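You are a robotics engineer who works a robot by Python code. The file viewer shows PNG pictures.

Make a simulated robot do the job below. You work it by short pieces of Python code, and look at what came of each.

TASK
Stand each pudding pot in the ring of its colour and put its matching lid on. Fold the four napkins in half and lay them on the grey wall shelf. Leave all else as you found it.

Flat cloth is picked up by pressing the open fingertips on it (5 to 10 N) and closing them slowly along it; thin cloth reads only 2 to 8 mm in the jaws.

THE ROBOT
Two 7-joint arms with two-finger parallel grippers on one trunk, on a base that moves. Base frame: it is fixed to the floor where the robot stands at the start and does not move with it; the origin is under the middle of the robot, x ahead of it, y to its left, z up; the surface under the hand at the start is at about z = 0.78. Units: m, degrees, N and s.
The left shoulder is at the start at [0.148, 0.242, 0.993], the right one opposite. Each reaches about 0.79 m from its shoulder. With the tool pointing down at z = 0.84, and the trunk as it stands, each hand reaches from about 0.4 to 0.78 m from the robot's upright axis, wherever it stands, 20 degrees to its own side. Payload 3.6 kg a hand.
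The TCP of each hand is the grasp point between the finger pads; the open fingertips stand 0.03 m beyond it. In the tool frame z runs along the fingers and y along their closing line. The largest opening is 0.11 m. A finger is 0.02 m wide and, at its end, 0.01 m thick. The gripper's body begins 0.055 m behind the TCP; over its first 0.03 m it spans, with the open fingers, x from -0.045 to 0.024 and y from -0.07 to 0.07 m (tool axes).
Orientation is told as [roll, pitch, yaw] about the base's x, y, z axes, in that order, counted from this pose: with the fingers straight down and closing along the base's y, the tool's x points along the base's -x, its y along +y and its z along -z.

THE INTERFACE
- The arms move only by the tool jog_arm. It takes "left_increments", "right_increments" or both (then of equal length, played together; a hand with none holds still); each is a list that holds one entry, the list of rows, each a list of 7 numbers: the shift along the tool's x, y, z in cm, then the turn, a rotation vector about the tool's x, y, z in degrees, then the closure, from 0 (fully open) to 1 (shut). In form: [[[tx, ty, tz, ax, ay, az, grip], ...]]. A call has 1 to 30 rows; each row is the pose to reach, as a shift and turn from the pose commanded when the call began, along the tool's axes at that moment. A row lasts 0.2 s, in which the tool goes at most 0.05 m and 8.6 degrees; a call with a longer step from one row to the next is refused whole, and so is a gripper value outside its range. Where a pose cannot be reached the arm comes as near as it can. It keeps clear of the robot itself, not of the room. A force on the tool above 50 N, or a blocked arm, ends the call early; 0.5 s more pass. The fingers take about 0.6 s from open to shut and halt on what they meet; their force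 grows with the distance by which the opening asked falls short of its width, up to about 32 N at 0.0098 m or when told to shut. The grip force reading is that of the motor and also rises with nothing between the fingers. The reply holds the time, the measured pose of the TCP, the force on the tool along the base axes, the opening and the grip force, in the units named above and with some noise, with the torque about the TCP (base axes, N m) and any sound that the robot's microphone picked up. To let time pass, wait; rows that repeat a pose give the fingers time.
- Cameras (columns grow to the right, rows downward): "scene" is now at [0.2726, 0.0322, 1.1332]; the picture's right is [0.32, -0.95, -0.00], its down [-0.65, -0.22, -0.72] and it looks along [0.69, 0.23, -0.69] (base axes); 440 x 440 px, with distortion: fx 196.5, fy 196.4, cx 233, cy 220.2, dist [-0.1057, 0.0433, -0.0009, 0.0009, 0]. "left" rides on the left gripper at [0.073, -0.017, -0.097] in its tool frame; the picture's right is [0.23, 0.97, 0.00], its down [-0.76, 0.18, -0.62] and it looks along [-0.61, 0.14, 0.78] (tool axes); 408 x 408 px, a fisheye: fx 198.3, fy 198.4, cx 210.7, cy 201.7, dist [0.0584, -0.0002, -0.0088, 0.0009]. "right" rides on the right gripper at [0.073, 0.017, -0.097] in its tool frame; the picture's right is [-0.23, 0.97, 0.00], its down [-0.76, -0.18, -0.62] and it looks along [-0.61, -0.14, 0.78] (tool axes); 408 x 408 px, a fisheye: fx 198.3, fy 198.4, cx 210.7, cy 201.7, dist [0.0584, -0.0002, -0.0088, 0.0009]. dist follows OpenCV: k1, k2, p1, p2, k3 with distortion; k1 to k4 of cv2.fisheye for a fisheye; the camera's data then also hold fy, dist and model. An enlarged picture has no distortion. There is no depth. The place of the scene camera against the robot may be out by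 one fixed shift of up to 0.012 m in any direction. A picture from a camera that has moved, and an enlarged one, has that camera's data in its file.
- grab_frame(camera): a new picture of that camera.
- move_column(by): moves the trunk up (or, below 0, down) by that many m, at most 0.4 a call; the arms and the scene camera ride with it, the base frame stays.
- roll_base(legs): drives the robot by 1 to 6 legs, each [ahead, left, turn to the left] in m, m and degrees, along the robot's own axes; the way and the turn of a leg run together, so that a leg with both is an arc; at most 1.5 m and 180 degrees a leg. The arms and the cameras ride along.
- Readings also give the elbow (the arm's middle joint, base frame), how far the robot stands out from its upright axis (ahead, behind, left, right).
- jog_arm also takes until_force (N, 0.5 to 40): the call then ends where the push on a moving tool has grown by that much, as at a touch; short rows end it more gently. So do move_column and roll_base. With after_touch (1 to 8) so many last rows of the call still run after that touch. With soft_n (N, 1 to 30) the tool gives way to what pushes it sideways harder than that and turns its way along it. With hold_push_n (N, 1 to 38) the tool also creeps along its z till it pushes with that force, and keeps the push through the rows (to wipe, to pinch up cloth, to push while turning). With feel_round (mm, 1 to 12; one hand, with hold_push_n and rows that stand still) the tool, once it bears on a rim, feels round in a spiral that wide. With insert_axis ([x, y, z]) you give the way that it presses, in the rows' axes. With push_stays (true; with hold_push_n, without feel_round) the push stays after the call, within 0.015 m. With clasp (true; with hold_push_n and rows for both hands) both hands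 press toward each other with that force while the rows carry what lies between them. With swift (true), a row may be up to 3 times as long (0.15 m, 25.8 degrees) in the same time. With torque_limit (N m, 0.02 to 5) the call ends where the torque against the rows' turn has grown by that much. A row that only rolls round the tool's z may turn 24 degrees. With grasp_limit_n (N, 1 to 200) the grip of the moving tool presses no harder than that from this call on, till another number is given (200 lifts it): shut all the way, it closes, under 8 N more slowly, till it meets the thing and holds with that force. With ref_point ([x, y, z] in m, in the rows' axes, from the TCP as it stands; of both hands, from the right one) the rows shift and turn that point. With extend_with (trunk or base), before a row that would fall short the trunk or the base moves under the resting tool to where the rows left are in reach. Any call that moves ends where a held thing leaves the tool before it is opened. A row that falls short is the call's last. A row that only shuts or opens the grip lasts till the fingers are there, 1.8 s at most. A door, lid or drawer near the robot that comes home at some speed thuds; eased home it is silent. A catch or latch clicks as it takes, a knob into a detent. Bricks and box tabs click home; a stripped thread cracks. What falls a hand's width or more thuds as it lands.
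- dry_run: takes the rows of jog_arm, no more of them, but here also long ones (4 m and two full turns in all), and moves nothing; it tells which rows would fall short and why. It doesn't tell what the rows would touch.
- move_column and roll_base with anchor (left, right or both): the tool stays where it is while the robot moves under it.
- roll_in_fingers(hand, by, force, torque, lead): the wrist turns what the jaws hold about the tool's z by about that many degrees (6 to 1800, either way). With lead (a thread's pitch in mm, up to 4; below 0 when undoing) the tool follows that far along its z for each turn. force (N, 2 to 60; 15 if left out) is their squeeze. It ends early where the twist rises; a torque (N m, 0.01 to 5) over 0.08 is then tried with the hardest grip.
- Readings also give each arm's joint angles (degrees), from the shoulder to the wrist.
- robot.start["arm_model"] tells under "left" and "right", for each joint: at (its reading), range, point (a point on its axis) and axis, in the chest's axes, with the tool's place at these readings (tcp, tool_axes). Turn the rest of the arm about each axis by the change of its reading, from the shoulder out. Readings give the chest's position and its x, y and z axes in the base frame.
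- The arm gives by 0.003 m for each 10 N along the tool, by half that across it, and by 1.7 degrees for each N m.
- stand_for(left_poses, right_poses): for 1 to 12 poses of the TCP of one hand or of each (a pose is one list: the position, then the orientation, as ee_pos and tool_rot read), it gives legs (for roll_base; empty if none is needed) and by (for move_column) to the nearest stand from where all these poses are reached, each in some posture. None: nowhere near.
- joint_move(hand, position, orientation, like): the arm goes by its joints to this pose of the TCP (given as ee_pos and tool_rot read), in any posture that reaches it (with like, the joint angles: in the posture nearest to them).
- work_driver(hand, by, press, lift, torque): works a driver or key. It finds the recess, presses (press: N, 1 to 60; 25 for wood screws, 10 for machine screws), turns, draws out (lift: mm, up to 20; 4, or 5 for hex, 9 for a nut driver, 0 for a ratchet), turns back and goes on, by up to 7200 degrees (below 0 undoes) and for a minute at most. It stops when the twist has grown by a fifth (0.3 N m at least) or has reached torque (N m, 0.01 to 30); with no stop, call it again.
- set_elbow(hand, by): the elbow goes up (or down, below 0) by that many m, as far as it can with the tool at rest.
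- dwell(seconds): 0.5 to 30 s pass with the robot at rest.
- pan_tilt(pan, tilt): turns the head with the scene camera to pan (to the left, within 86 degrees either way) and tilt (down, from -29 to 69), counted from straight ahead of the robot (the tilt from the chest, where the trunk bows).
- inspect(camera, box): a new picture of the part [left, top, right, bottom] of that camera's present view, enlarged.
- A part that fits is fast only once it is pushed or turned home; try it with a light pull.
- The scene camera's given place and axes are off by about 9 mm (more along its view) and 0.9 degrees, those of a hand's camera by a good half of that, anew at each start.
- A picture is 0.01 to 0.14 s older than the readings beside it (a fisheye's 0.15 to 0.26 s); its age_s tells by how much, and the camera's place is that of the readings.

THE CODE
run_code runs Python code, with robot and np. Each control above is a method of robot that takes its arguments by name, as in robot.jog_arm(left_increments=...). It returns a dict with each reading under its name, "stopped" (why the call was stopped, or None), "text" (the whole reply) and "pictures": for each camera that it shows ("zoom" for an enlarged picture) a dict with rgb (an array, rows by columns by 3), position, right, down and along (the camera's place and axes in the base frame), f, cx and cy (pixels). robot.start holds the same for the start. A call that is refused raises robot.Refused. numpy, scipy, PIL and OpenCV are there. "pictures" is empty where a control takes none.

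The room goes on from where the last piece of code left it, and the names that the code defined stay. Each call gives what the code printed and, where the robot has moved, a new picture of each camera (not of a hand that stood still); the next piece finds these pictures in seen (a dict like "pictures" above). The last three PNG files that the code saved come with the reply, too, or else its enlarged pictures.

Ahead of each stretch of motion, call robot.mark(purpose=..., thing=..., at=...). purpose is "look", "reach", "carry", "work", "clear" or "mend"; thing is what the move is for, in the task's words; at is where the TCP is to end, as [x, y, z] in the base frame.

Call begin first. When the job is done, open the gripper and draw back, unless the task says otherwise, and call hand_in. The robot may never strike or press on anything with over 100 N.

Request:
begin()

```text
The code runs in /workdir/runs/start0.
time_s: 0.0
left_ee_pos: [0.4006, 0.2562, 0.9402]
left_tool_rot: [0.2, 0.3, 0.3]
left_contact_force: [0.0, 0.0, 0.0]
left_ft_torque: [0.0, 0.0, 0.0]
left_finger_gap: 0.1102
left_gripper_force: 0.0
left_joint angles: [162.6, 63.1, -115.9, 134.2, 156.0, -110.5, 102.2]
left_elbow: [0.261, 0.508, 1.114]
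right_ee_pos: [0.4893, -0.0517, 0.983]
right_tool_rot: [0.5, 0.0, -0.2]
right_contact_force: [0.0, 0.0, 0.0]
right_ft_torque: [0.0, 0.0, 0.0]
right_finger_gap: 0.1102
right_gripper_force: 0.0
right_joint angles: [143.3, 21.6, -95.2, 100.6, -95.3, 110.9, -137.8]
right_elbow: [0.4039, -0.3301, 1.1511]
trunk travel left (down, up): [-0.114, 0.65]
robot x, y, heading: [-0.0007, 0.0039, -0.1]
stands out: [0.55, 0.28, 0.57, 0.39]
chest position: [0.1303, -0.0001, 0.9999]
chest axes: [[0.9327, 0.0, -0.3608], [0.0, 1.0, -0.0001], [0.3608, 0.0001, 0.9327]]
head pan, tilt: [18.7, 43.6]
at 0 s; pictures: scene, right, left
```

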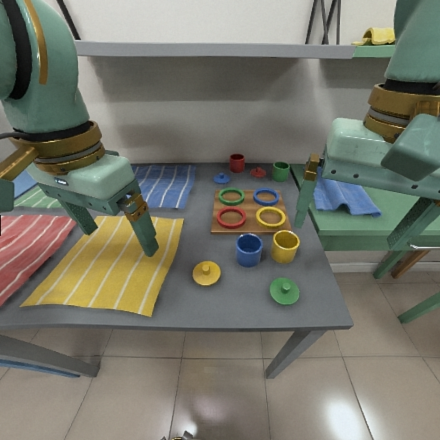

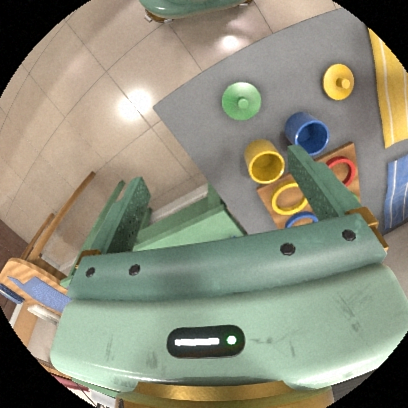

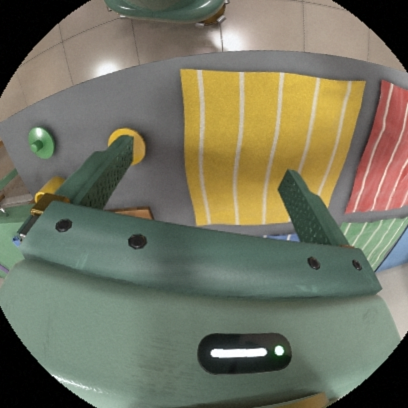

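```python
import json
print(robot.start.keys())
for k,v in robot.start.items():
    if k not in('pictures','text'): print(k, v)
for c,p in robot.start['pictures'].items():
    print(c,{k:(v if k!='rgb' else v.shape) for k,v in p.items()})
r=robot.inspect(camera='scene',box=[180,140,330,320])
print(r['text'])
```

```text
dict_keys(['stopped', 'text', 'time_s', 'left_ee_pos', 'left_tool_rot', 'left_contact_force', 'left_ft_torque', 'left_finger_gap', 'left_gripper_force', 'left_joint angles', 'left_elbow', 'right_ee_pos', 'right_tool_rot', 'right_contact_force', 'right_ft_torque', 'right_finger_gap', 'right_gripper_force', 'right_joint angles', 'right_elbow', 'trunk travel left (down, up)', 'robot x, y, heading', 'stands out', 'chest position', 'chest axes', 'head pan, tilt', 'pictures', 'arm_model'])
stopped None
time_s 0.0
left_ee_pos [0.4006, 0.2562, 0.9402]
left_tool_rot [0.2, 0.3, 0.3]
left_contact_force [0.0, 0.0, 0.0]
left_ft_torque [0.0, 0.0, 0.0]
left_finger_gap 0.1102
left_gripper_force 0.0
left_joint angles [162.6, 63.1, -115.9, 134.2, 156.0, -110.5, 102.2]
left_elbow [0.261, 0.508, 1.114]
right_ee_pos [0.4893, -0.0517, 0.983]
right_tool_rot [0.5, 0.0, -0.2]
right_contact_force [0.0, 0.0, 0.0]
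right_ft_torque [0.0, 0.0, 0.0]
right_finger_gap 0.1102
right_gripper_force 0.0
right_joint angles [143.3, 21.6, -95.2, 100.6, -95.3, 110.9, -137.8]
right_elbow [0.4039, -0.3301, 1.1511]
trunk travel left (down, up) [-0.114, 0.65]
robot x, y, heading [-0.0007, 0.0039, -0.1]
stands out [0.55, 0.28, 0.57, 0.39]
chest position [0.1303, -0.0001, 0.9999]
chest axes [[0.9327, 0.0, -0.3608], [0.0, 1.0, -0.0001], [0.3608, 0.0001, 0.9327]]
head pan, tilt [18.7, 43.6]
arm_model {'left': {'at': [162.59, 63.1, -115.91, 134.25, 156.01, -110.52, 102.18], 'range': [[-66.0, 170.0], [-23.0, 147.0], [-147.0, 147.0], [2.0, 144.0], [-164.0, 164.0], [-164.0, 164.0], [-172.0, 172.0]], 'point': [[0.0192, 0.1736, 0.0001], [0.0192, 0.2416, 0.0001], [0.0319, 0.3251, 0.0405], [0.0805, 0.508, 0.1534], [0.1313, 0.4341, 0.1895], [0.205, 0.2551, 0.2195], [0.2247, 0.2554, 0.1682]], 'axis': [[0.0, -1.0, -0.0001], [-0.9544, -0.0001, 0.2986], [-0.1351, -0.8917, -0.4319], [0.7421, 0.1978, -0.6405], [-0.3761, 0.9138, -0.1535], [-0.9705, 0.1756, 0.165], [-0.3573, -0.004, 0.934]], 'slides': [False, False, False, False, False, False, False], 'tcp': [0.2729, 0.2559, 0.0421], 'tool_axes': [[-0.934, -0.006, -0.3573], [-0.007, 1.0, 0.0016], [0.3573, 0.004, -0.934]]}, 'right': {'at': [143.29, 21.6, -95.15, 100.56, -95.31, 110.9, -137.77], 'range': [[-66.0, 170.0], [-23.0, 147.0], [-147.0, 147.0], [2.0, 144.0], [-164.0, 164.0], [-164.0, 164.0], [-172.0, 172.0]], 'point': [[0.0192, -0.1738, 0.0001], [0.0192, -0.2418, 0.0001], [0.0712, -0.2763, 0.0699], [0.201, -0.3297, 0.2397], [0.2354, -0.2451, 0.2716], [0.2715, -0.0537, 0.2911], [0.2914, -0.0531, 0.2398]], 'axis': [[0.0, -1.0, -0.0001], [0.8021, 0.0001, -0.5972], [0.5553, -0.3681, 0.7457], [-0.7791, 0.0834, 0.6213], [0.1842, 0.9778, 0.0997], [-0.3621, 0.648, -0.6701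], [0.361, 0.0094, -0.9325]], 'slides': [False, False, False, False, False, False, False], 'tcp': [0.3401, -0.0519, 0.1139], 'tool_axes': [[-0.9326, 0.0038, -0.361], [0.0002, 1.0, 0.0101], [0.361, 0.0094, -0.9325]]}}
scene {'position': array([0.2726, 0.0322, 1.1332]), 'right': array([ 3.201e-01, -9.474e-01, -1.000e-04]), 'down': array([-0.6538, -0.2208, -0.7237]), 'along': array([ 0.6856,  0.2317, -0.6901]), 'f': 196.5, 'cx': 233.0, 'cy': 220.2, 'fy': 196.4, 'dist': array([-0.1057,  0.0433, -0.0009,  0.0009,  0.    ]), 'model': 'radial', 'age_s': 0.127, 'rgb': (440, 440, 3)}
right {'position': array([ 0.4164, -0.0347,  1.08  ]), 'right': array([0.2305, 0.973 , 0.0083]), 'down': array([ 0.7614, -0.1857,  0.6211]), 'along': array([ 0.6059, -0.1368, -0.7837]), 'f': 198.3, 'cx': 210.7, 'cy': 201.7, 'fy': 198.4, 'dist': array([ 0.0584, -0.0002, -0.0088,  0.0009]), 'model': 'fisheye', 'age_s': 0.227, 'rgb': (408, 408, 3)}
left {'position': array([0.3282, 0.2385, 1.0371]), 'right': array([-0.2332,  0.9725,  0.0044]), 'down': array([0.7633, 0.1802, 0.6204]), 'along': array([ 0.6025,  0.148 , -0.7843]), 'f': 198.3, 'cx': 210.7, 'cy': 201.7, 'fy': 198.4, 'dist': array([ 0.0584, -0.0002, -0.0088,  0.0009]), 'model': 'fisheye', 'age_s': 0.193, 'rgb': (408, 408, 3)}
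2.34 times; it has an f, cx and cy of its own
at 0 s; pictures: 002_zoom.png
```

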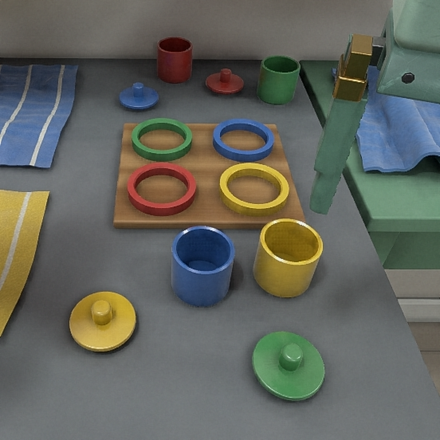

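```python
from PIL import Image
import cv2
from scipy.spatial.transform import Rotation as Rot
def save(p,name,scale=2):
    im=Image.fromarray(np.asarray(p['rgb']).astype(np.uint8))
    im=im.resize((im.width*scale,im.height*scale),Image.LANCZOS); im.save(name)
def ray(p,u,v):
    f=p['f'];fy=p.get('fy',f)
    K=np.array([[f,0,p['cx']],[0,fy,p['cy']],[0,0,1.]])
    pt=np.array([[[u,v]]],float)
    m=p.get('model')
    if m=='fisheye':
        xd=(u-p['cx'])/f; yd=(v-p['cy'])/fy; rd=np.hypot(xd,yd); k=p['dist']; th=rd
        for _ in range(30):
            th-= (th*(1+k[0]*th**2+k[1]*th**4+k[2]*th**6+k[3]*th**8)-rd)/(1+3*k[0]*th**2+5*k[1]*th**4+7*k[2]*th**6+9*k[3]*th**8)
        s=np.sin(th)/max(rd,1e-9); d=np.array([xd*s,yd*s,np.cos(th)])
    elif m=='radial' and 'dist' in p:
        q=cv2.undistortPointsIter(pt,K,np.array(p['dist'],float),None,None,(cv2.TERM_CRITERIA_COUNT|cv2.TERM_CRITERIA_EPS,100,1e-9))[0,0]; d=np.array([q[0],q[1],1])
    else:
        d=np.array([(u-p['cx'])/f,(v-p['cy'])/fy,1])
    D=d[0]*np.array(p['right'])+d[1]*np.array(p['down'])+d[2]*np.array(p['along'])
    return np.array(p['position']),D/np.linalg.norm(D)
def onz(p,u,v,z):
    o,d=ray(p,u,v); return o+d*(z-o[2])/d[2]
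def proj(p,X):
    X=np.atleast_2d(np.array(X,float))-np.array(p['position'])
    c=np.stack([X@np.array(p['right']),X@np.array(p['down']),X@np.array(p['along'])],1)
    f=p['f'];fy=p.get('fy',f);m=p.get('model')
    if m=='fisheye':
        r=np.hypot(c[:,0],c[:,1]); th=np.arctan2(r,c[:,2]);k=p['dist']
        rd=th*(1+k[0]*th**2+k[1]*th**4+k[2]*th**6+k[3]*th**8); x=c[:,0]/np.maximum(r,1e-9)*rd;y=c[:,1]/np.maximum(r,1e-9)*rd
    else:
        x=c[:,0]/c[:,2];y=c[:,1]/c[:,2]
        if m=='radial' and 'dist' in p:
            k1,k2,p1,p2,k3=p['dist']; r2=x*x+y*y; g=1+k1*r2+k2*r2**2+k3*r2**3
            x,y=x*g+2*p1*x*y+p2*(r2+2*x*x), y*g+p1*(r2+2*y*y)+2*p2*x*y
    return np.stack([f*x+p['cx'],fy*y+p['cy']],1)
def tri(obs):
    A=np.zeros((3,3));b=np.zeros(3);rs=[]
    for p,u,v in obs:
        o,d=ray(p,u,v);M=np.eye(3)-np.outer(d,d);A+=M;b+=M@o;rs.append((o,M))
    X=np.linalg.solve(A,b)
    return X,[round(float(np.linalg.norm(M@(X-o))),4) for o,M in rs]
S0=robot.start['pictures']
Z0=r['pictures']['zoom']
print({k:(v if k!='rgb' else v.shape) for k,v in Z0.items()})
robot.mark(purpose='look',thing='napkins and grey wall shelf',at=[0.4006,0.2562,0.9402])
r=robot.pan_tilt(pan=50,tilt=25)
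print(r['text'])
P1=robot.grab_frame(camera='scene')['pictures']['scene']
save(P1,'a.png')
save(S0['scene'],'b.png')
```

```text
{'position': array([0.2726, 0.0322, 1.1332]), 'right': array([ 3.201e-01, -9.474e-01, -1.000e-04]), 'down': array([-0.6538, -0.2208, -0.7237]), 'along': array([ 0.6856,  0.2317, -0.6901]), 'f': 460.2, 'cx': 165.3, 'cy': 194.8, 'age_s': 0.127, 'rgb': (440, 440, 3)}
time_s: 1.4
left_ee_pos: [0.4009, 0.2561, 0.9402]
left_tool_rot: [0.2, 0.3, 0.3]
left_contact_force: [0.0, -0.2, 0.0]
left_ft_torque: [0.03, -0.01, 0.0]
left_finger_gap: 0.1102
left_gripper_force: 0.1
left_joint angles: [162.5, 63.0, -115.9, 134.2, 156.0, -110.5, 102.1]
left_elbow: [0.261, 0.508, 1.114]
right_ee_pos: [0.4891, -0.052, 0.9834]
right_tool_rot: [0.5, 0.1, -0.2]
right_contact_force: [-0.2, 0.0, -0.2]
right_ft_torque: [0.0, -0.02, 0.0]
right_finger_gap: 0.1102
right_gripper_force: 0.2
right_joint angles: [143.3, 21.6, -95.1, 100.6, -95.3, 111.0, -137.8]
right_elbow: [0.4039, -0.3301, 1.1511]
trunk travel left (down, up): [-0.114, 0.65]
robot x, y, heading: [-0.0007, 0.0039, -0.1]
stands out: [0.55, 0.28, 0.57, 0.39]
chest position: [0.1303, -0.0001, 0.9999]
chest axes: [[0.9327, 0.0, -0.3608], [0.0, 1.0, -0.0001], [0.3608, 0.0001, 0.9327]]
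head pan, tilt: [50.1, 25.0]
at 1 s; pictures: scene, a.png, b.png
```

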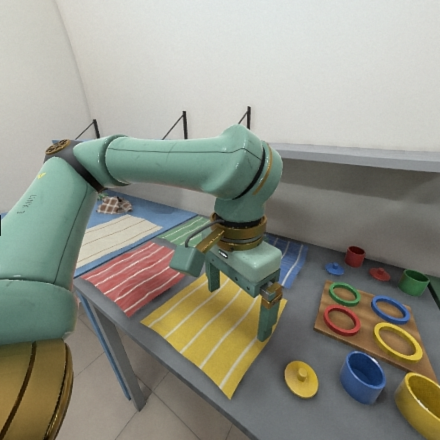

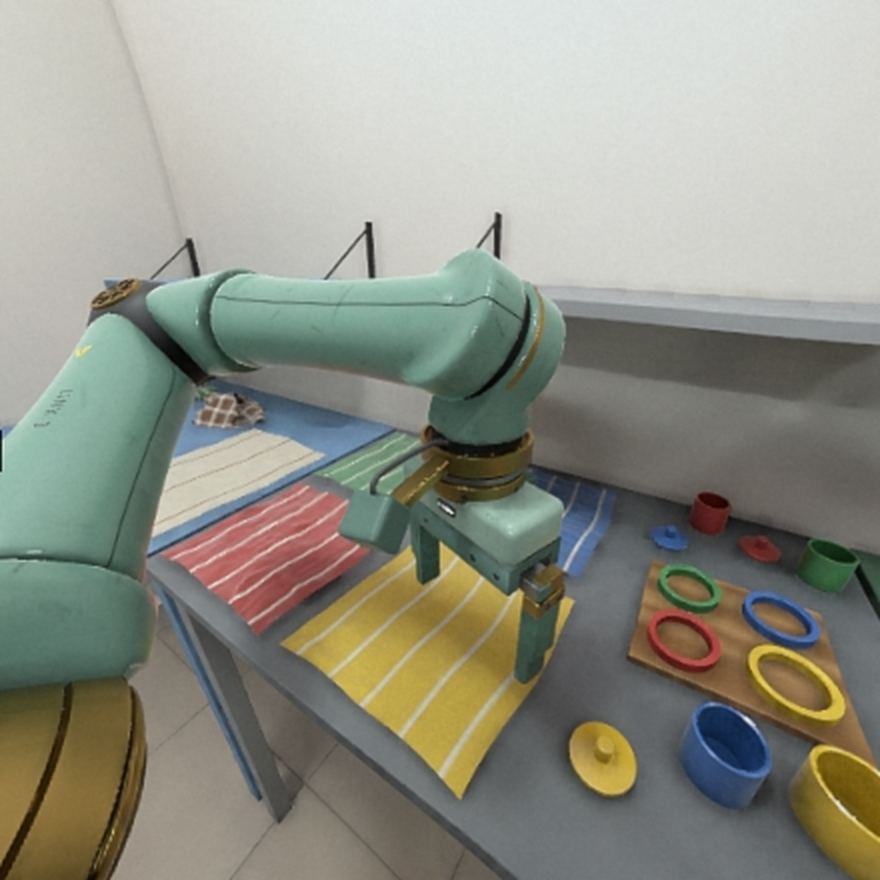

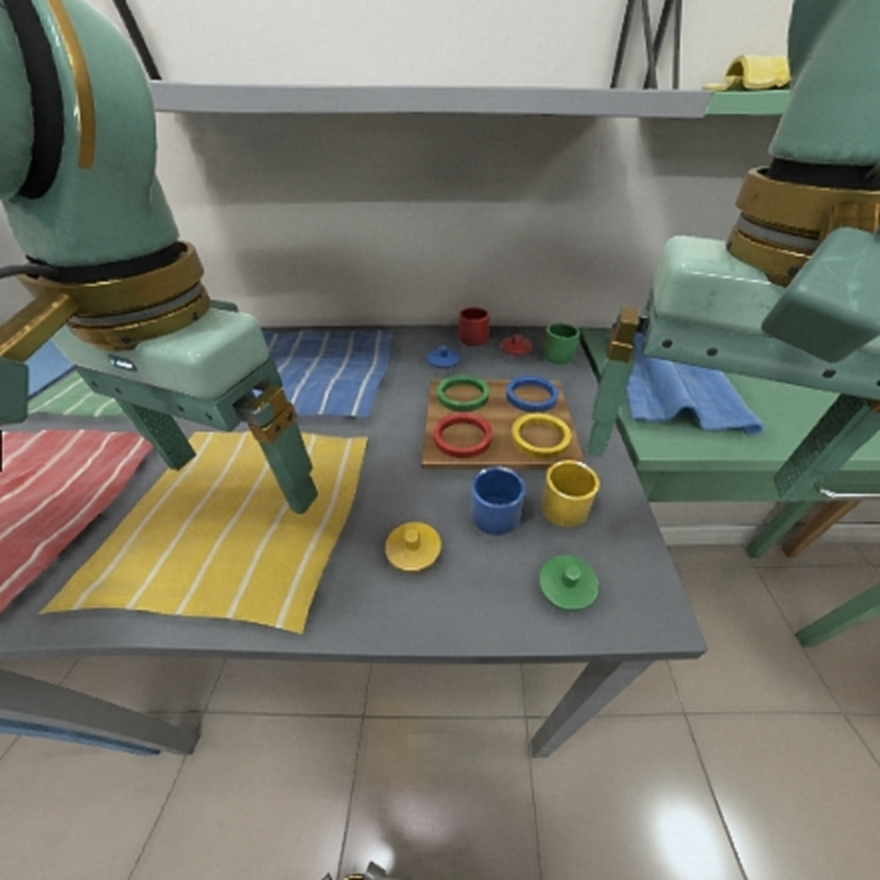

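```python
def ortho(p,z,x0,x1,y0,y1,res=0.001,T=None):
    # image: up = +x, left = +y   (T: optional (R2,t2) frame)
    xs=np.arange(x1,x0,-res);ys=np.arange(y1,y0,-res)
    X,Y=np.meshgrid(xs,ys,indexing='ij')
    P=np.stack([X.ravel(),Y.ravel(),np.full(X.size,z)],1)
    if T is not None: P=T(P)
    uv=proj(p,P).astype(np.float32)
    behind=((P-np.array(p['position']))@np.array(p['along']))<(0.02 if p.get('model')!='fisheye' else -1)
    uv[behind]=-1
    return cv2.remap(np.asarray(p['rgb']).astype(np.uint8),uv[:,0].reshape(X.shape),uv[:,1].reshape(X.shape),cv2.INTER_CUBIC)
def grid(im,x0,x1,y0,y1,res,step=0.1):
    im=im.copy()
    for x in np.arange(np.ceil(x0/step)*step,x1,step):
        r_=int(round((x1-x)/res)); cv2.line(im,(0,r_),(12,r_),(255,0,255),1); cv2.putText(im,'%.2f'%x,(14,r_+4),0,0.4,(255,0,255),1)
        for y in np.arange(np.ceil(y0/step)*step,y1,step):
            c_=int(round((y1-y)/res)); cv2.drawMarker(im,(c_,r_),(255,0,255),cv2.MARKER_CROSS,7,1)
    for y in np.arange(np.ceil(y0/step)*step,y1,step):
        c_=int(round((y1-y)/res)); cv2.putText(im,'%.2f'%y,(c_-14,12),0,0.4,(255,0,255),1)
    return im
def osave(p,name,z,x0,x1,y0,y1,res=0.001,T=None,step=0.1):
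    Image.fromarray(grid(ortho(p,z,x0,x1,y0,y1,res,T),x0,x1,y0,y1,res,step)).save(name)
osave(S0['scene'],'a.png',0.78,0.1,1.2,-0.3,1.0,0.0013)
osave(P1,'b.png',0.78,0.1,1.2,-0.3,1.0,0.0013)
osave(S0['left'],'c.png',0.78,0.1,1.2,-0.3,1.0,0.0013)
print(tri([(S0['scene'],352.5,325),(S0['right'],153,105)]))
print('green knob',tri([(S0['scene'],286,286),(S0['right'],243,102),(S0['left'],35,147)]))
print('yellow knob',tri([(S0['scene'],206,267),(S0['right'],345,84)]))
print('yellow nap corner',tri([(S0['scene'],151.5,316),(S0['left'],181,69),(S0['right'],369,28)]))
print('yellow nap corner',tri([(S0['scene'],184,218.5),(S0['left'],196,226),(S0['right'],386,148)]))
print('yellow nap corner',tri([(S0['scene'],20,306.5),(S0['left'],365,81)]))
```

```text
(array([ 0.45159012, -0.13717062,  0.75740556]), [0.0021, 0.0021])
green knob (array([ 0.46795558, -0.00364078,  0.80474693]), [0.0023, 0.0057, 0.0035])
yellow knob (array([0.4632322 , 0.15538458, 0.79868605]), [0.0038, 0.0038])
yellow nap corner (array([0.35314623, 0.21131143, 0.78545494]), [0.0105, 0.0148, 0.0249])
yellow nap corner (array([0.58737722, 0.27483089, 0.78512675]), [0.0031, 0.0038, 0.0069])
yellow nap corner (array([0.27452365, 0.42814473, 0.8007897 ]), [0.0008, 0.0008])
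at 1 s; pictures: a.png, b.png, c.png
```

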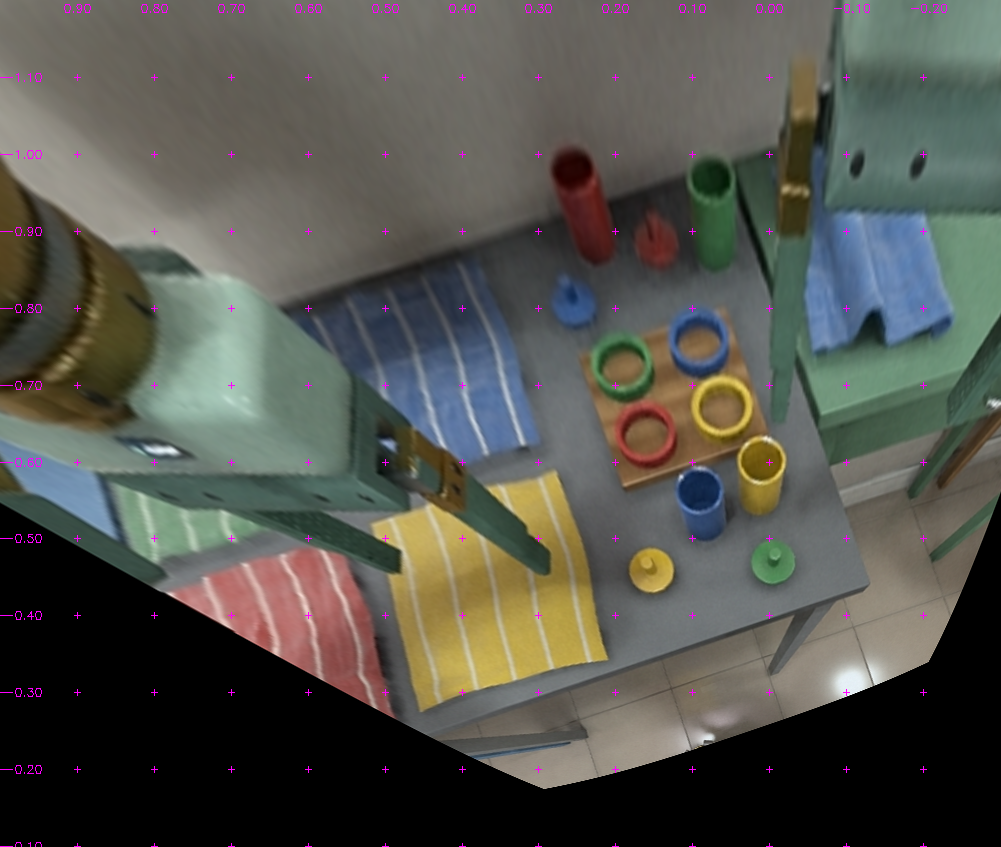

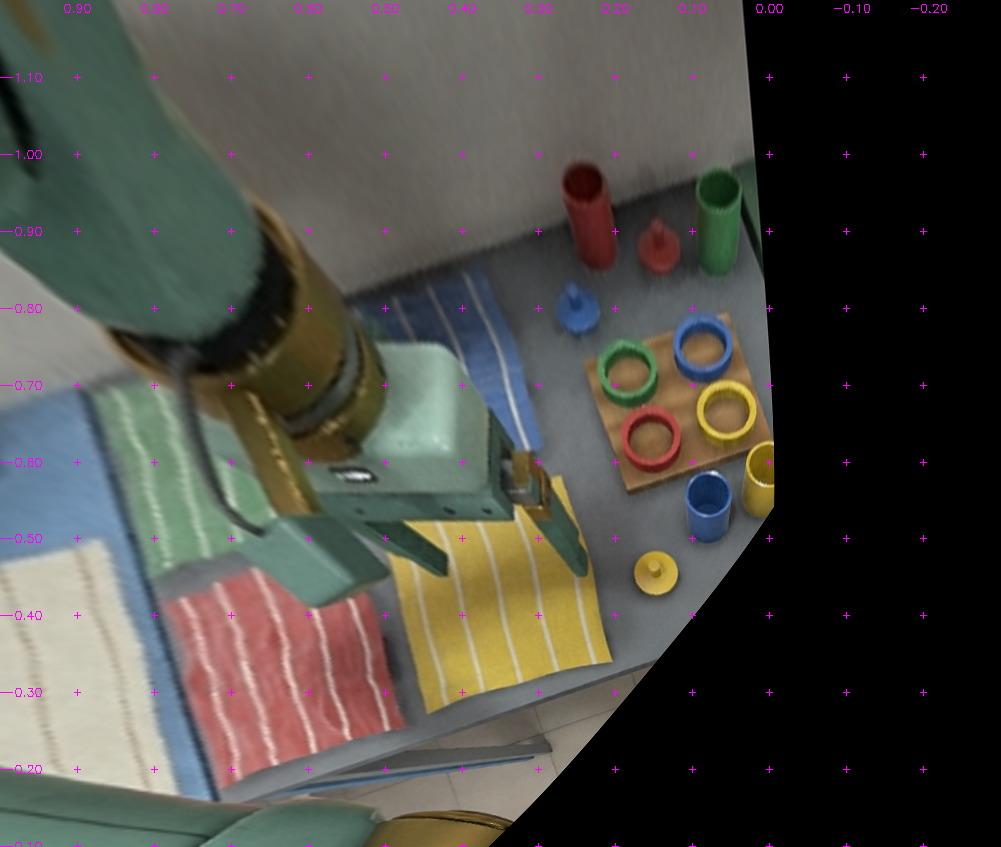

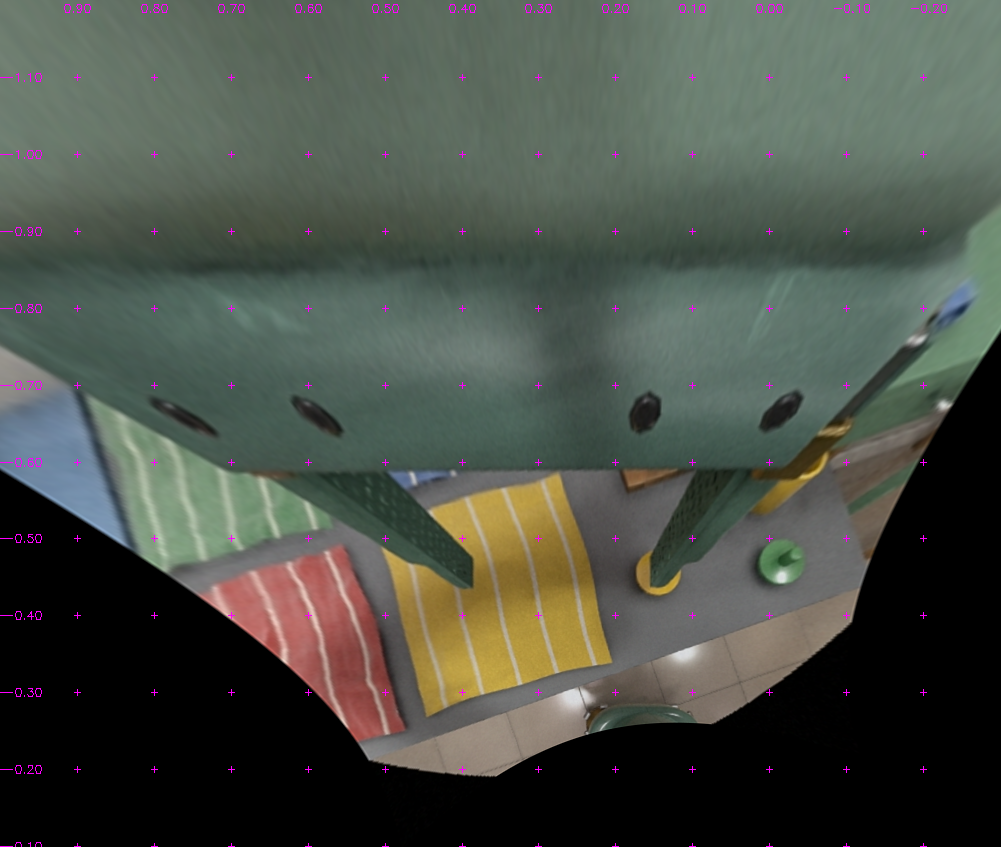

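```python
TH=np.radians(18.4)
Rt=np.array([[np.cos(TH),-np.sin(TH),0],[np.sin(TH),np.cos(TH),0],[0,0,1]])
def W(p): return np.asarray(p,float)@Rt.T   # table -> base
def Tt(p): return np.asarray(p,float)@Rt    # base -> table
Zs=robot.inspect(camera='scene',box=[0,90,220,310])['pictures']['zoom']
Zs2=robot.inspect(camera='scene',box=[220,90,440,310])['pictures']['zoom']
robot.mark(purpose='look',thing='pudding pots and grey wall shelf',at=[0.4006,0.2562,0.9402])
r=robot.pan_tilt(pan=12,tilt=28)
P2=robot.grab_frame(camera='scene')['pictures']['scene']
save(P2,'a.png')
save(Zs,'b.png');save(Zs2,'c.png')
for nm,(u,v) in dict(topL=(80,41),botL=(80,56),topR=(353,45),botR=(353,58),mid_t=(220,44),mid_b=(220,57)).items():
    o,d=ray(S0['scene'],u,v); o=Tt(o);d=Tt(d)
    print(nm,[np.round(o+d*(U-o[0])/d[0],3) for U in(0.7,0.75,0.8,0.95)])
```

```text
topL [array([0.7  , 0.204, 1.136]), array([0.75 , 0.234, 1.136]), array([0.8  , 0.264, 1.137]), array([0.95 , 0.354, 1.138])]
botL [array([0.7  , 0.215, 1.118]), array([0.75 , 0.247, 1.116]), array([0.8  , 0.278, 1.115]), array([0.95 , 0.372, 1.11 ])]
topR [array([ 0.7  , -0.256,  1.132]), array([ 0.75 , -0.279,  1.132]), array([ 0.8  , -0.303,  1.132]), array([ 0.95 , -0.372,  1.132])]
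botR [array([ 0.7  , -0.264,  1.116]), array([ 0.75 , -0.288,  1.114]), array([ 0.8  , -0.312,  1.112]), array([ 0.95 , -0.384,  1.106])]
mid_t [array([ 0.7  , -0.031,  1.133]), array([ 0.75 , -0.028,  1.133]), array([ 0.8  , -0.026,  1.133]), array([ 0.95 , -0.017,  1.133])]
mid_b [array([ 0.7  , -0.031,  1.115]), array([ 0.75 , -0.028,  1.113]), array([ 0.8  , -0.025,  1.111]), array([ 0.95 , -0.016,  1.105])]
at 3 s; pictures: scene, a.png, b.png, c.png
```

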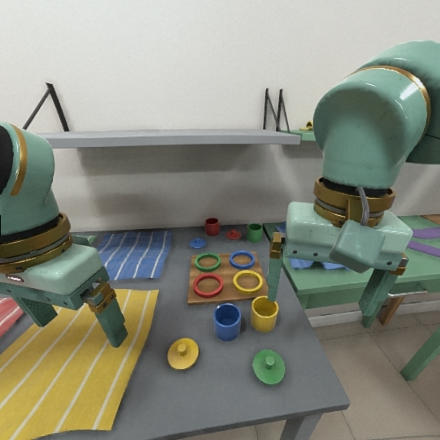

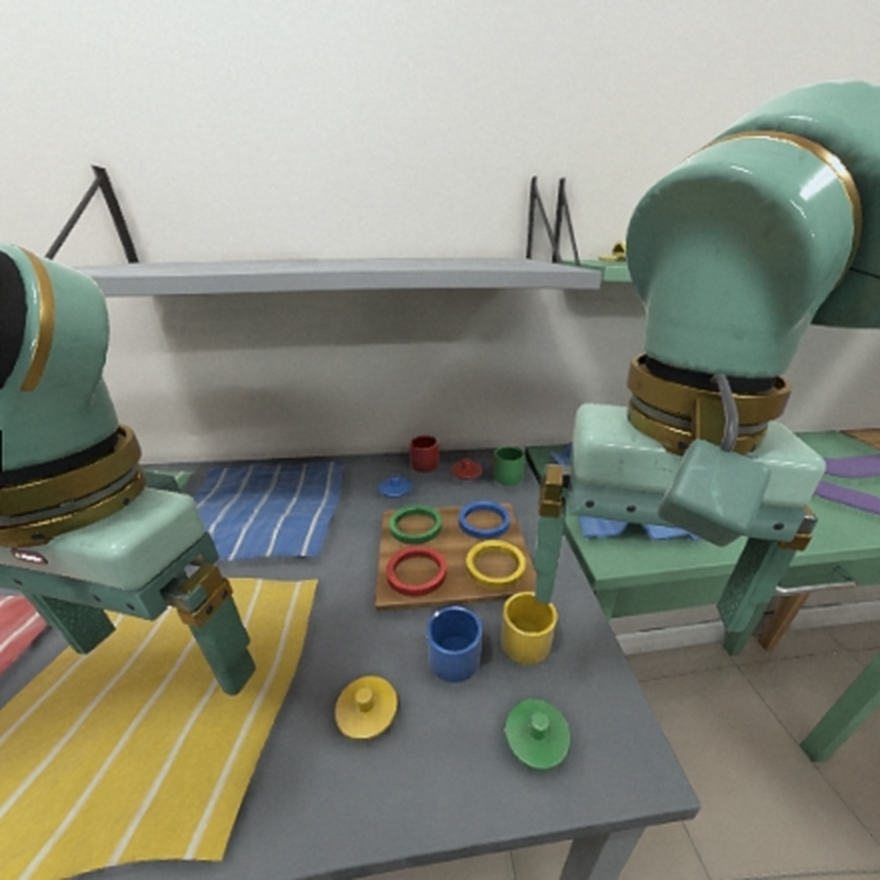

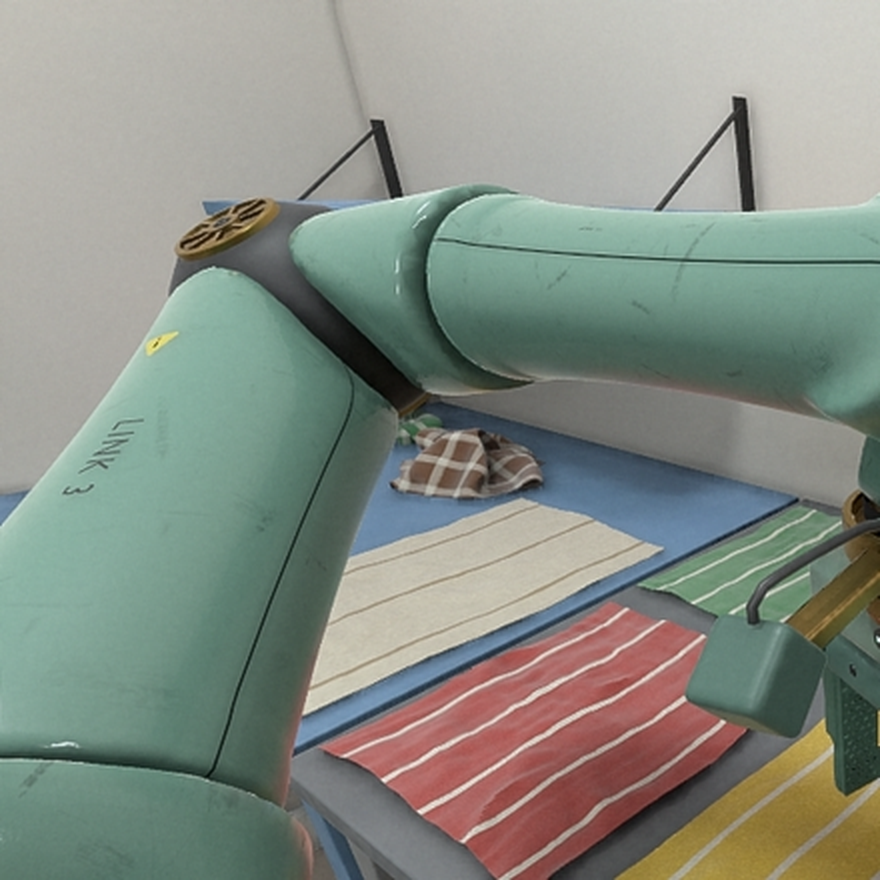

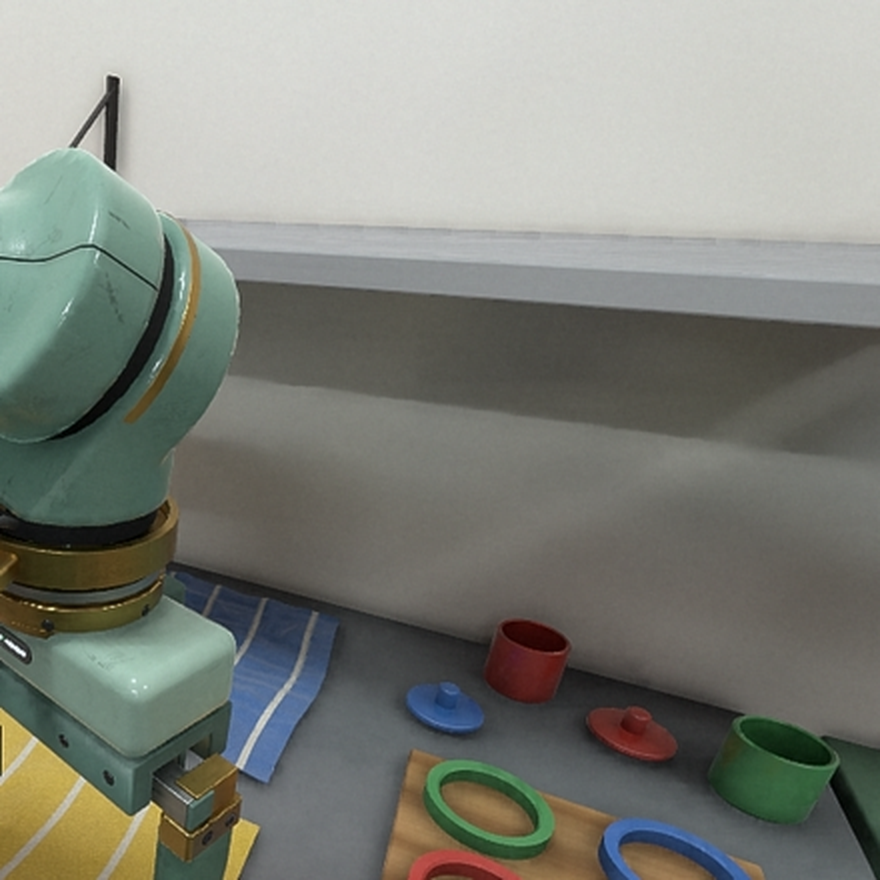

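```python
print({k:(v if k!='rgb' else v.shape) for k,v in P2.items()})
Za=robot.inspect(camera='scene',box=[240,75,320,155])['pictures']['zoom']
Zb=robot.inspect(camera='scene',box=[180,210,290,320])['pictures']['zoom']
Zc=robot.inspect(camera='scene',box=[160,270,300,410])['pictures']['zoom']
save(Za,'a.png');save(Zb,'b.png');save(Zc,'c.png')
```

```text
{'position': array([0.2882, 0.0235, 1.1624]), 'right': array([ 0.2067, -0.9784,  0.    ]), 'down': array([-0.4602, -0.0972, -0.8825]), 'along': array([ 0.8634,  0.1824, -0.4704]), 'f': 196.5, 'cx': 233.0, 'cy': 220.2, 'fy': 196.4, 'dist': array([-0.1057,  0.0433, -0.0009,  0.0009,  0.    ]), 'model': 'radial', 'age_s': 0.137, 'rgb': (440, 440, 3)}
at 3 s; pictures: a.png, b.png, c.png
```

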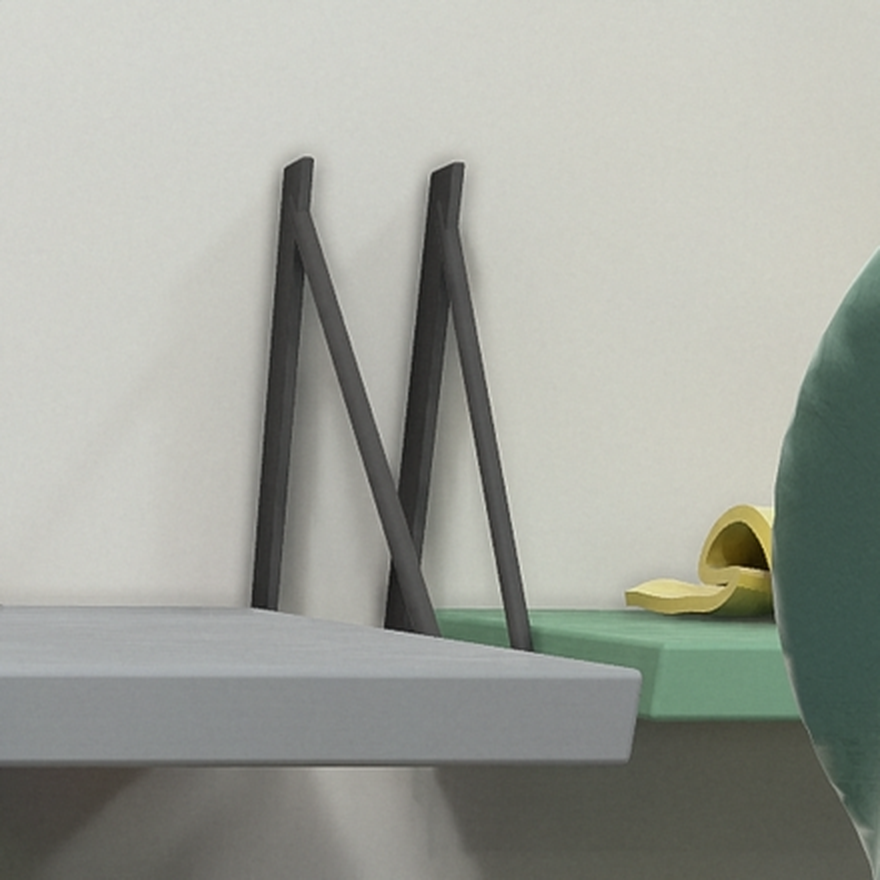

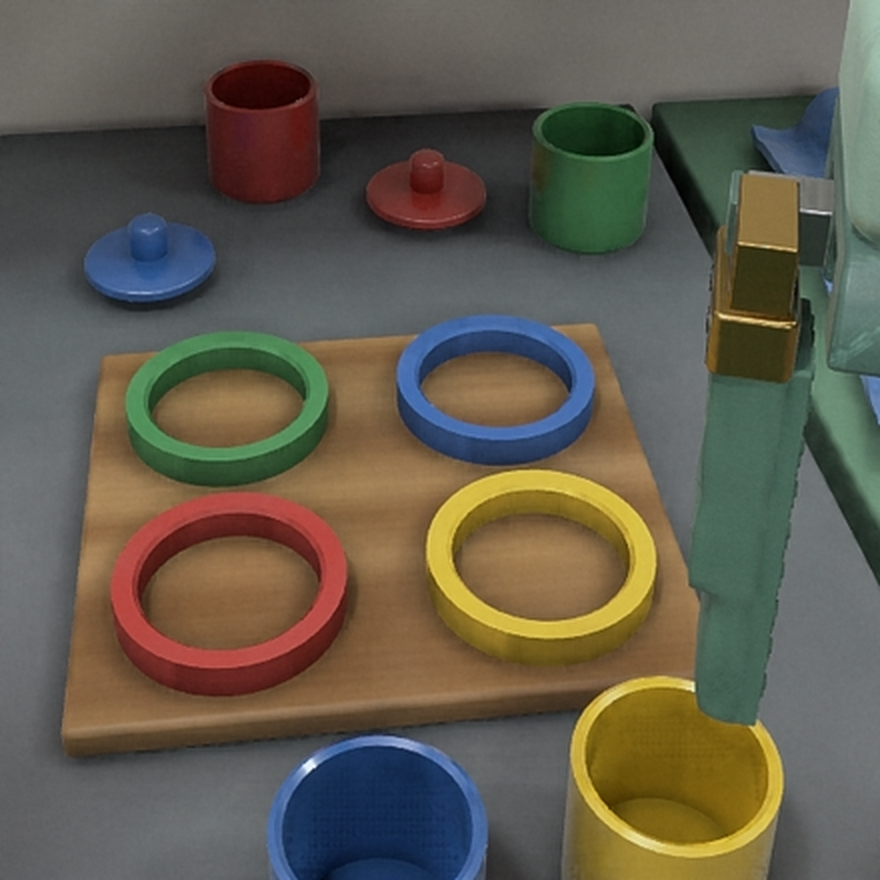

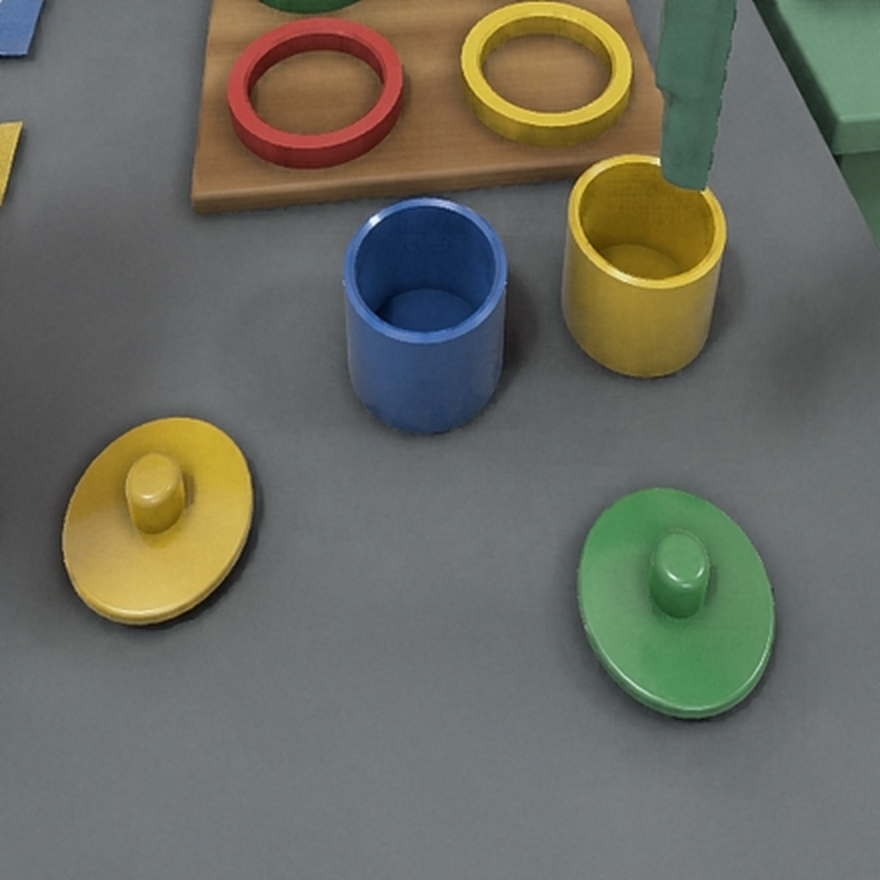

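```python
def onu(p,u,v,U):
    o,d=ray(p,u,v); o=Tt(o);d=Tt(d); return o+d*(U-o[0])/d[0]
def onv(p,u,v,V):
    o,d=ray(p,u,v); o=Tt(o);d=Tt(d); return o+d*(V-o[1])/d[1]
print('table back right',Tt(onz(Zb,634/2,104/2,0.78)),'back left',Tt(onz(Zb,0,135/2,0.78)))
print('table front right',Tt(onz(P2,349.5,405,0.78)), Tt(onz(S0['scene'],353,325,0.78)))
for U in (0.93,0.95,0.97):
    b=onu(Za,250/2,607/2,U); print('back',b,'front same v',onv(Za,640/2,670/2,b[1]),'front same z',Tt(onz(Za,640/2,670/2,b[2])))
print(Tt(tri([(Za,320,335),(S0['scene'],354,45.5)])[0]))
print('left back',onu(P2,69,131,0.95), onu(P2,48,84,0.95))
rr=robot.inspect(camera='right',box=[215,60,375,240]);Zr=rr['pictures']['zoom']
save(Zr,'a.png')
print({k:(v if k!='rgb' else v.shape) for k,v in Zr.items()})
```

```text
table back right [ 0.9548443  -0.25480735  0.78      ] back left [0.95922538 0.0682265  0.78      ]
table front right [ 0.37529786 -0.25837068  0.78      ] [ 0.37711248 -0.26224193  0.78      ]
back [ 0.93       -0.23630699  1.13110125] front same v [ 0.64996397 -0.23630699  1.13399498] front same z [ 0.68756357 -0.25338466  1.13110125]
back [ 0.95       -0.24147203  1.1301369 ] front same v [ 0.66133574 -0.24147203  1.13311979] front same z [ 0.70009383 -0.25907589  1.1301369 ]
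back [ 0.97       -0.24663707  1.12917255] front same v [ 0.67270752 -0.24663707  1.1322446 ] front same z [ 0.71262409 -0.26476711  1.12917255]
[ 0.68446376 -0.25137358  1.1314641 ]
left back [0.95       0.35467958 1.13838147] [0.95       0.36188717 1.25246011]
{'position': array([ 0.4162, -0.0349,  1.0805]), 'right': array([0.2305, 0.973 , 0.008 ]), 'down': array([ 0.7618, -0.1856,  0.6206]), 'along': array([ 0.6054, -0.1369, -0.7841]), 'f': 301.4, 'cx': 6.6, 'cy': 334.3, 'age_s': 0.204, 'rgb': (408, 408, 3)}
at 3 s; pictures: a.png
```

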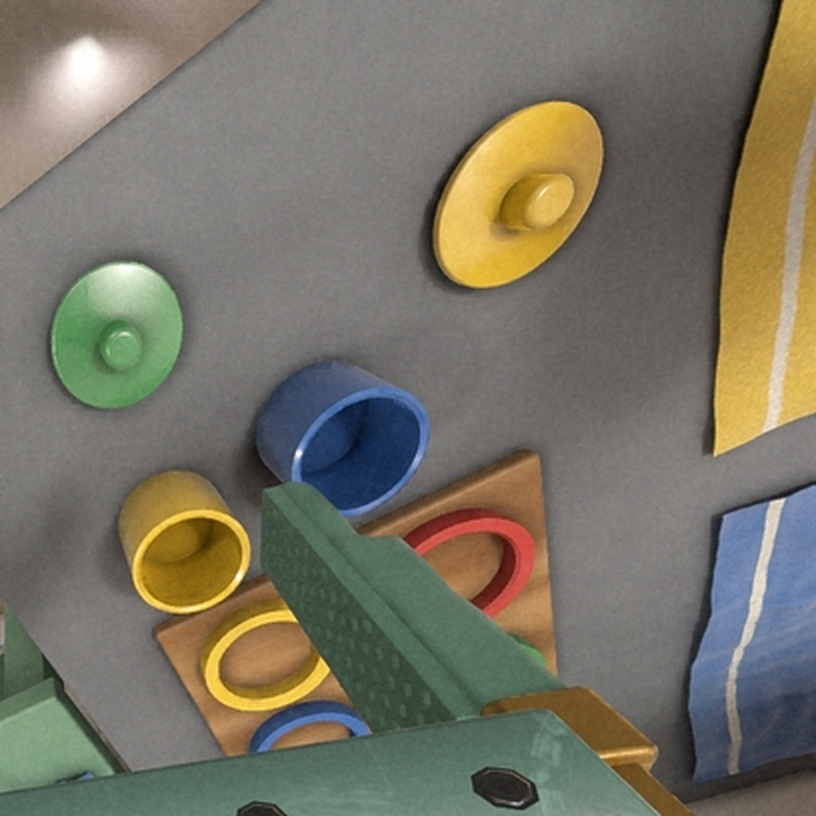

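```python
L0=robot.grab_frame(camera='left')['pictures']['left'];R0=robot.grab_frame(camera='right')['pictures']['right']
def virt(p,look,up,f=300,n=500):
    look=np.array(look,float);look/=np.linalg.norm(look)
    right=np.cross(look,up);right/=np.linalg.norm(right);down=np.cross(look,right)
    u,v=np.meshgrid(np.arange(n),np.arange(n))
    D=((u.ravel()-n/2)/f)[:,None]*right+((v.ravel()-n/2)/f)[:,None]*down+look
    uv=proj(p,np.array(p['position'])+D).astype(np.float32)
    im=cv2.remap(np.asarray(p['rgb']).astype(np.uint8),uv[:,0].reshape(n,n),uv[:,1].reshape(n,n),cv2.INTER_CUBIC)
    return dict(rgb=im,position=np.array(p['position']),right=right,down=down,along=look,f=f,cx=n/2,cy=n/2)
Vl=virt(L0,[-0.1,-0.25,-1],[1,0,0],f=600,n=600);Vr=virt(R0,[-0.2,0.0,-1],[1,0,0],f=600,n=600)
Image.fromarray(np.hstack([Vl['rgb'],Vr['rgb']])).save('a.png')
AM=robot.start['arm_model']
def fk(hand,q,chest_p,chest_ax):
    m=AM[hand];Rm=np.eye(3);t=np.zeros(3);pts=[];axs=[]
    for i in range(7):
        p=np.array(m['point'][i]);a=np.array(m['axis'][i]);a=a/np.linalg.norm(a)
        pts.append(Rm@p+t);axs.append(Rm@a)
        Ri=Rot.from_rotvec(a*np.radians(q[i]-m['at'][i])).as_matrix()
        t=t+Rm@(p-Ri@p);Rm=Rm@Ri
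    tcp=Rm@np.array(m['tcp'])+t;Ax=Rm@np.array(m['tool_axes']).T
    C=np.array(chest_ax).T;cp=np.array(chest_p)
    return C@tcp+cp,C@Ax,np.array(pts)@C.T+cp,np.array(axs)@C.T
for h in('left','right'):
    a=fk(h,r[h+'_joint angles'],r['chest position'],r['chest axes'])
    print(np.round(a[0],4),'\n',np.round(a[1],3),'\n',np.round(a[2],3),'\n',np.round(a[3],3))
print(robot.stand_for(right_poses=[list(W([0.90,-0.066,0.83]))+[0,-35,18.4]]))
```

```text
[0.4003 0.2556 0.9405] 
 [[-1.    -0.004 -0.005]
 [-0.004  1.     0.005]
 [ 0.005  0.005 -1.   ]] 
 [[0.148 0.174 0.993]
 [0.148 0.242 0.993]
 [0.175 0.325 1.026]
 [0.261 0.508 1.114]
 [0.322 0.434 1.129]
 [0.401 0.255 1.13 ]
 [0.401 0.255 1.075]] 
 [[-0.    -1.     0.   ]
 [-0.781 -0.     0.624]
 [-0.283 -0.891 -0.355]
 [ 0.46   0.198 -0.866]
 [-0.406  0.914 -0.006]
 [-0.845  0.175  0.505]
 [ 0.005 -0.005  1.   ]]
[ 0.4882 -0.052   0.9836] 
 [[-1.     0.003 -0.001]
 [ 0.003  1.     0.009]
 [ 0.001  0.009 -1.   ]] 
 [[ 0.148 -0.174  0.993]
 [ 0.148 -0.242  0.993]
 [ 0.222 -0.276  1.039]
 [ 0.404 -0.33   1.151]
 [ 0.448 -0.245  1.168]
 [ 0.488 -0.054  1.174]
 [ 0.488 -0.053  1.119]] 
 [[-0.    -1.     0.   ]
 [ 0.533  0.    -0.846]
 [ 0.787 -0.368  0.495]
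 [-0.503  0.083  0.86 ]
 [ 0.207  0.978  0.027]
 [-0.58   0.647 -0.494]
 [-0.001  0.009 -1.   ]]
{'stopped': None, 'text': 'legs: [[0.075, 0.15, 0.0], [0.0, 0.0, 30.0]]\nby: 0.0', 'legs': [[0.075, 0.15, 0.0], [0.0, 0.0, 30.0]], 'by': 0.0, 'pictures': {}}
at 3 s; pictures: scene, a.png
```

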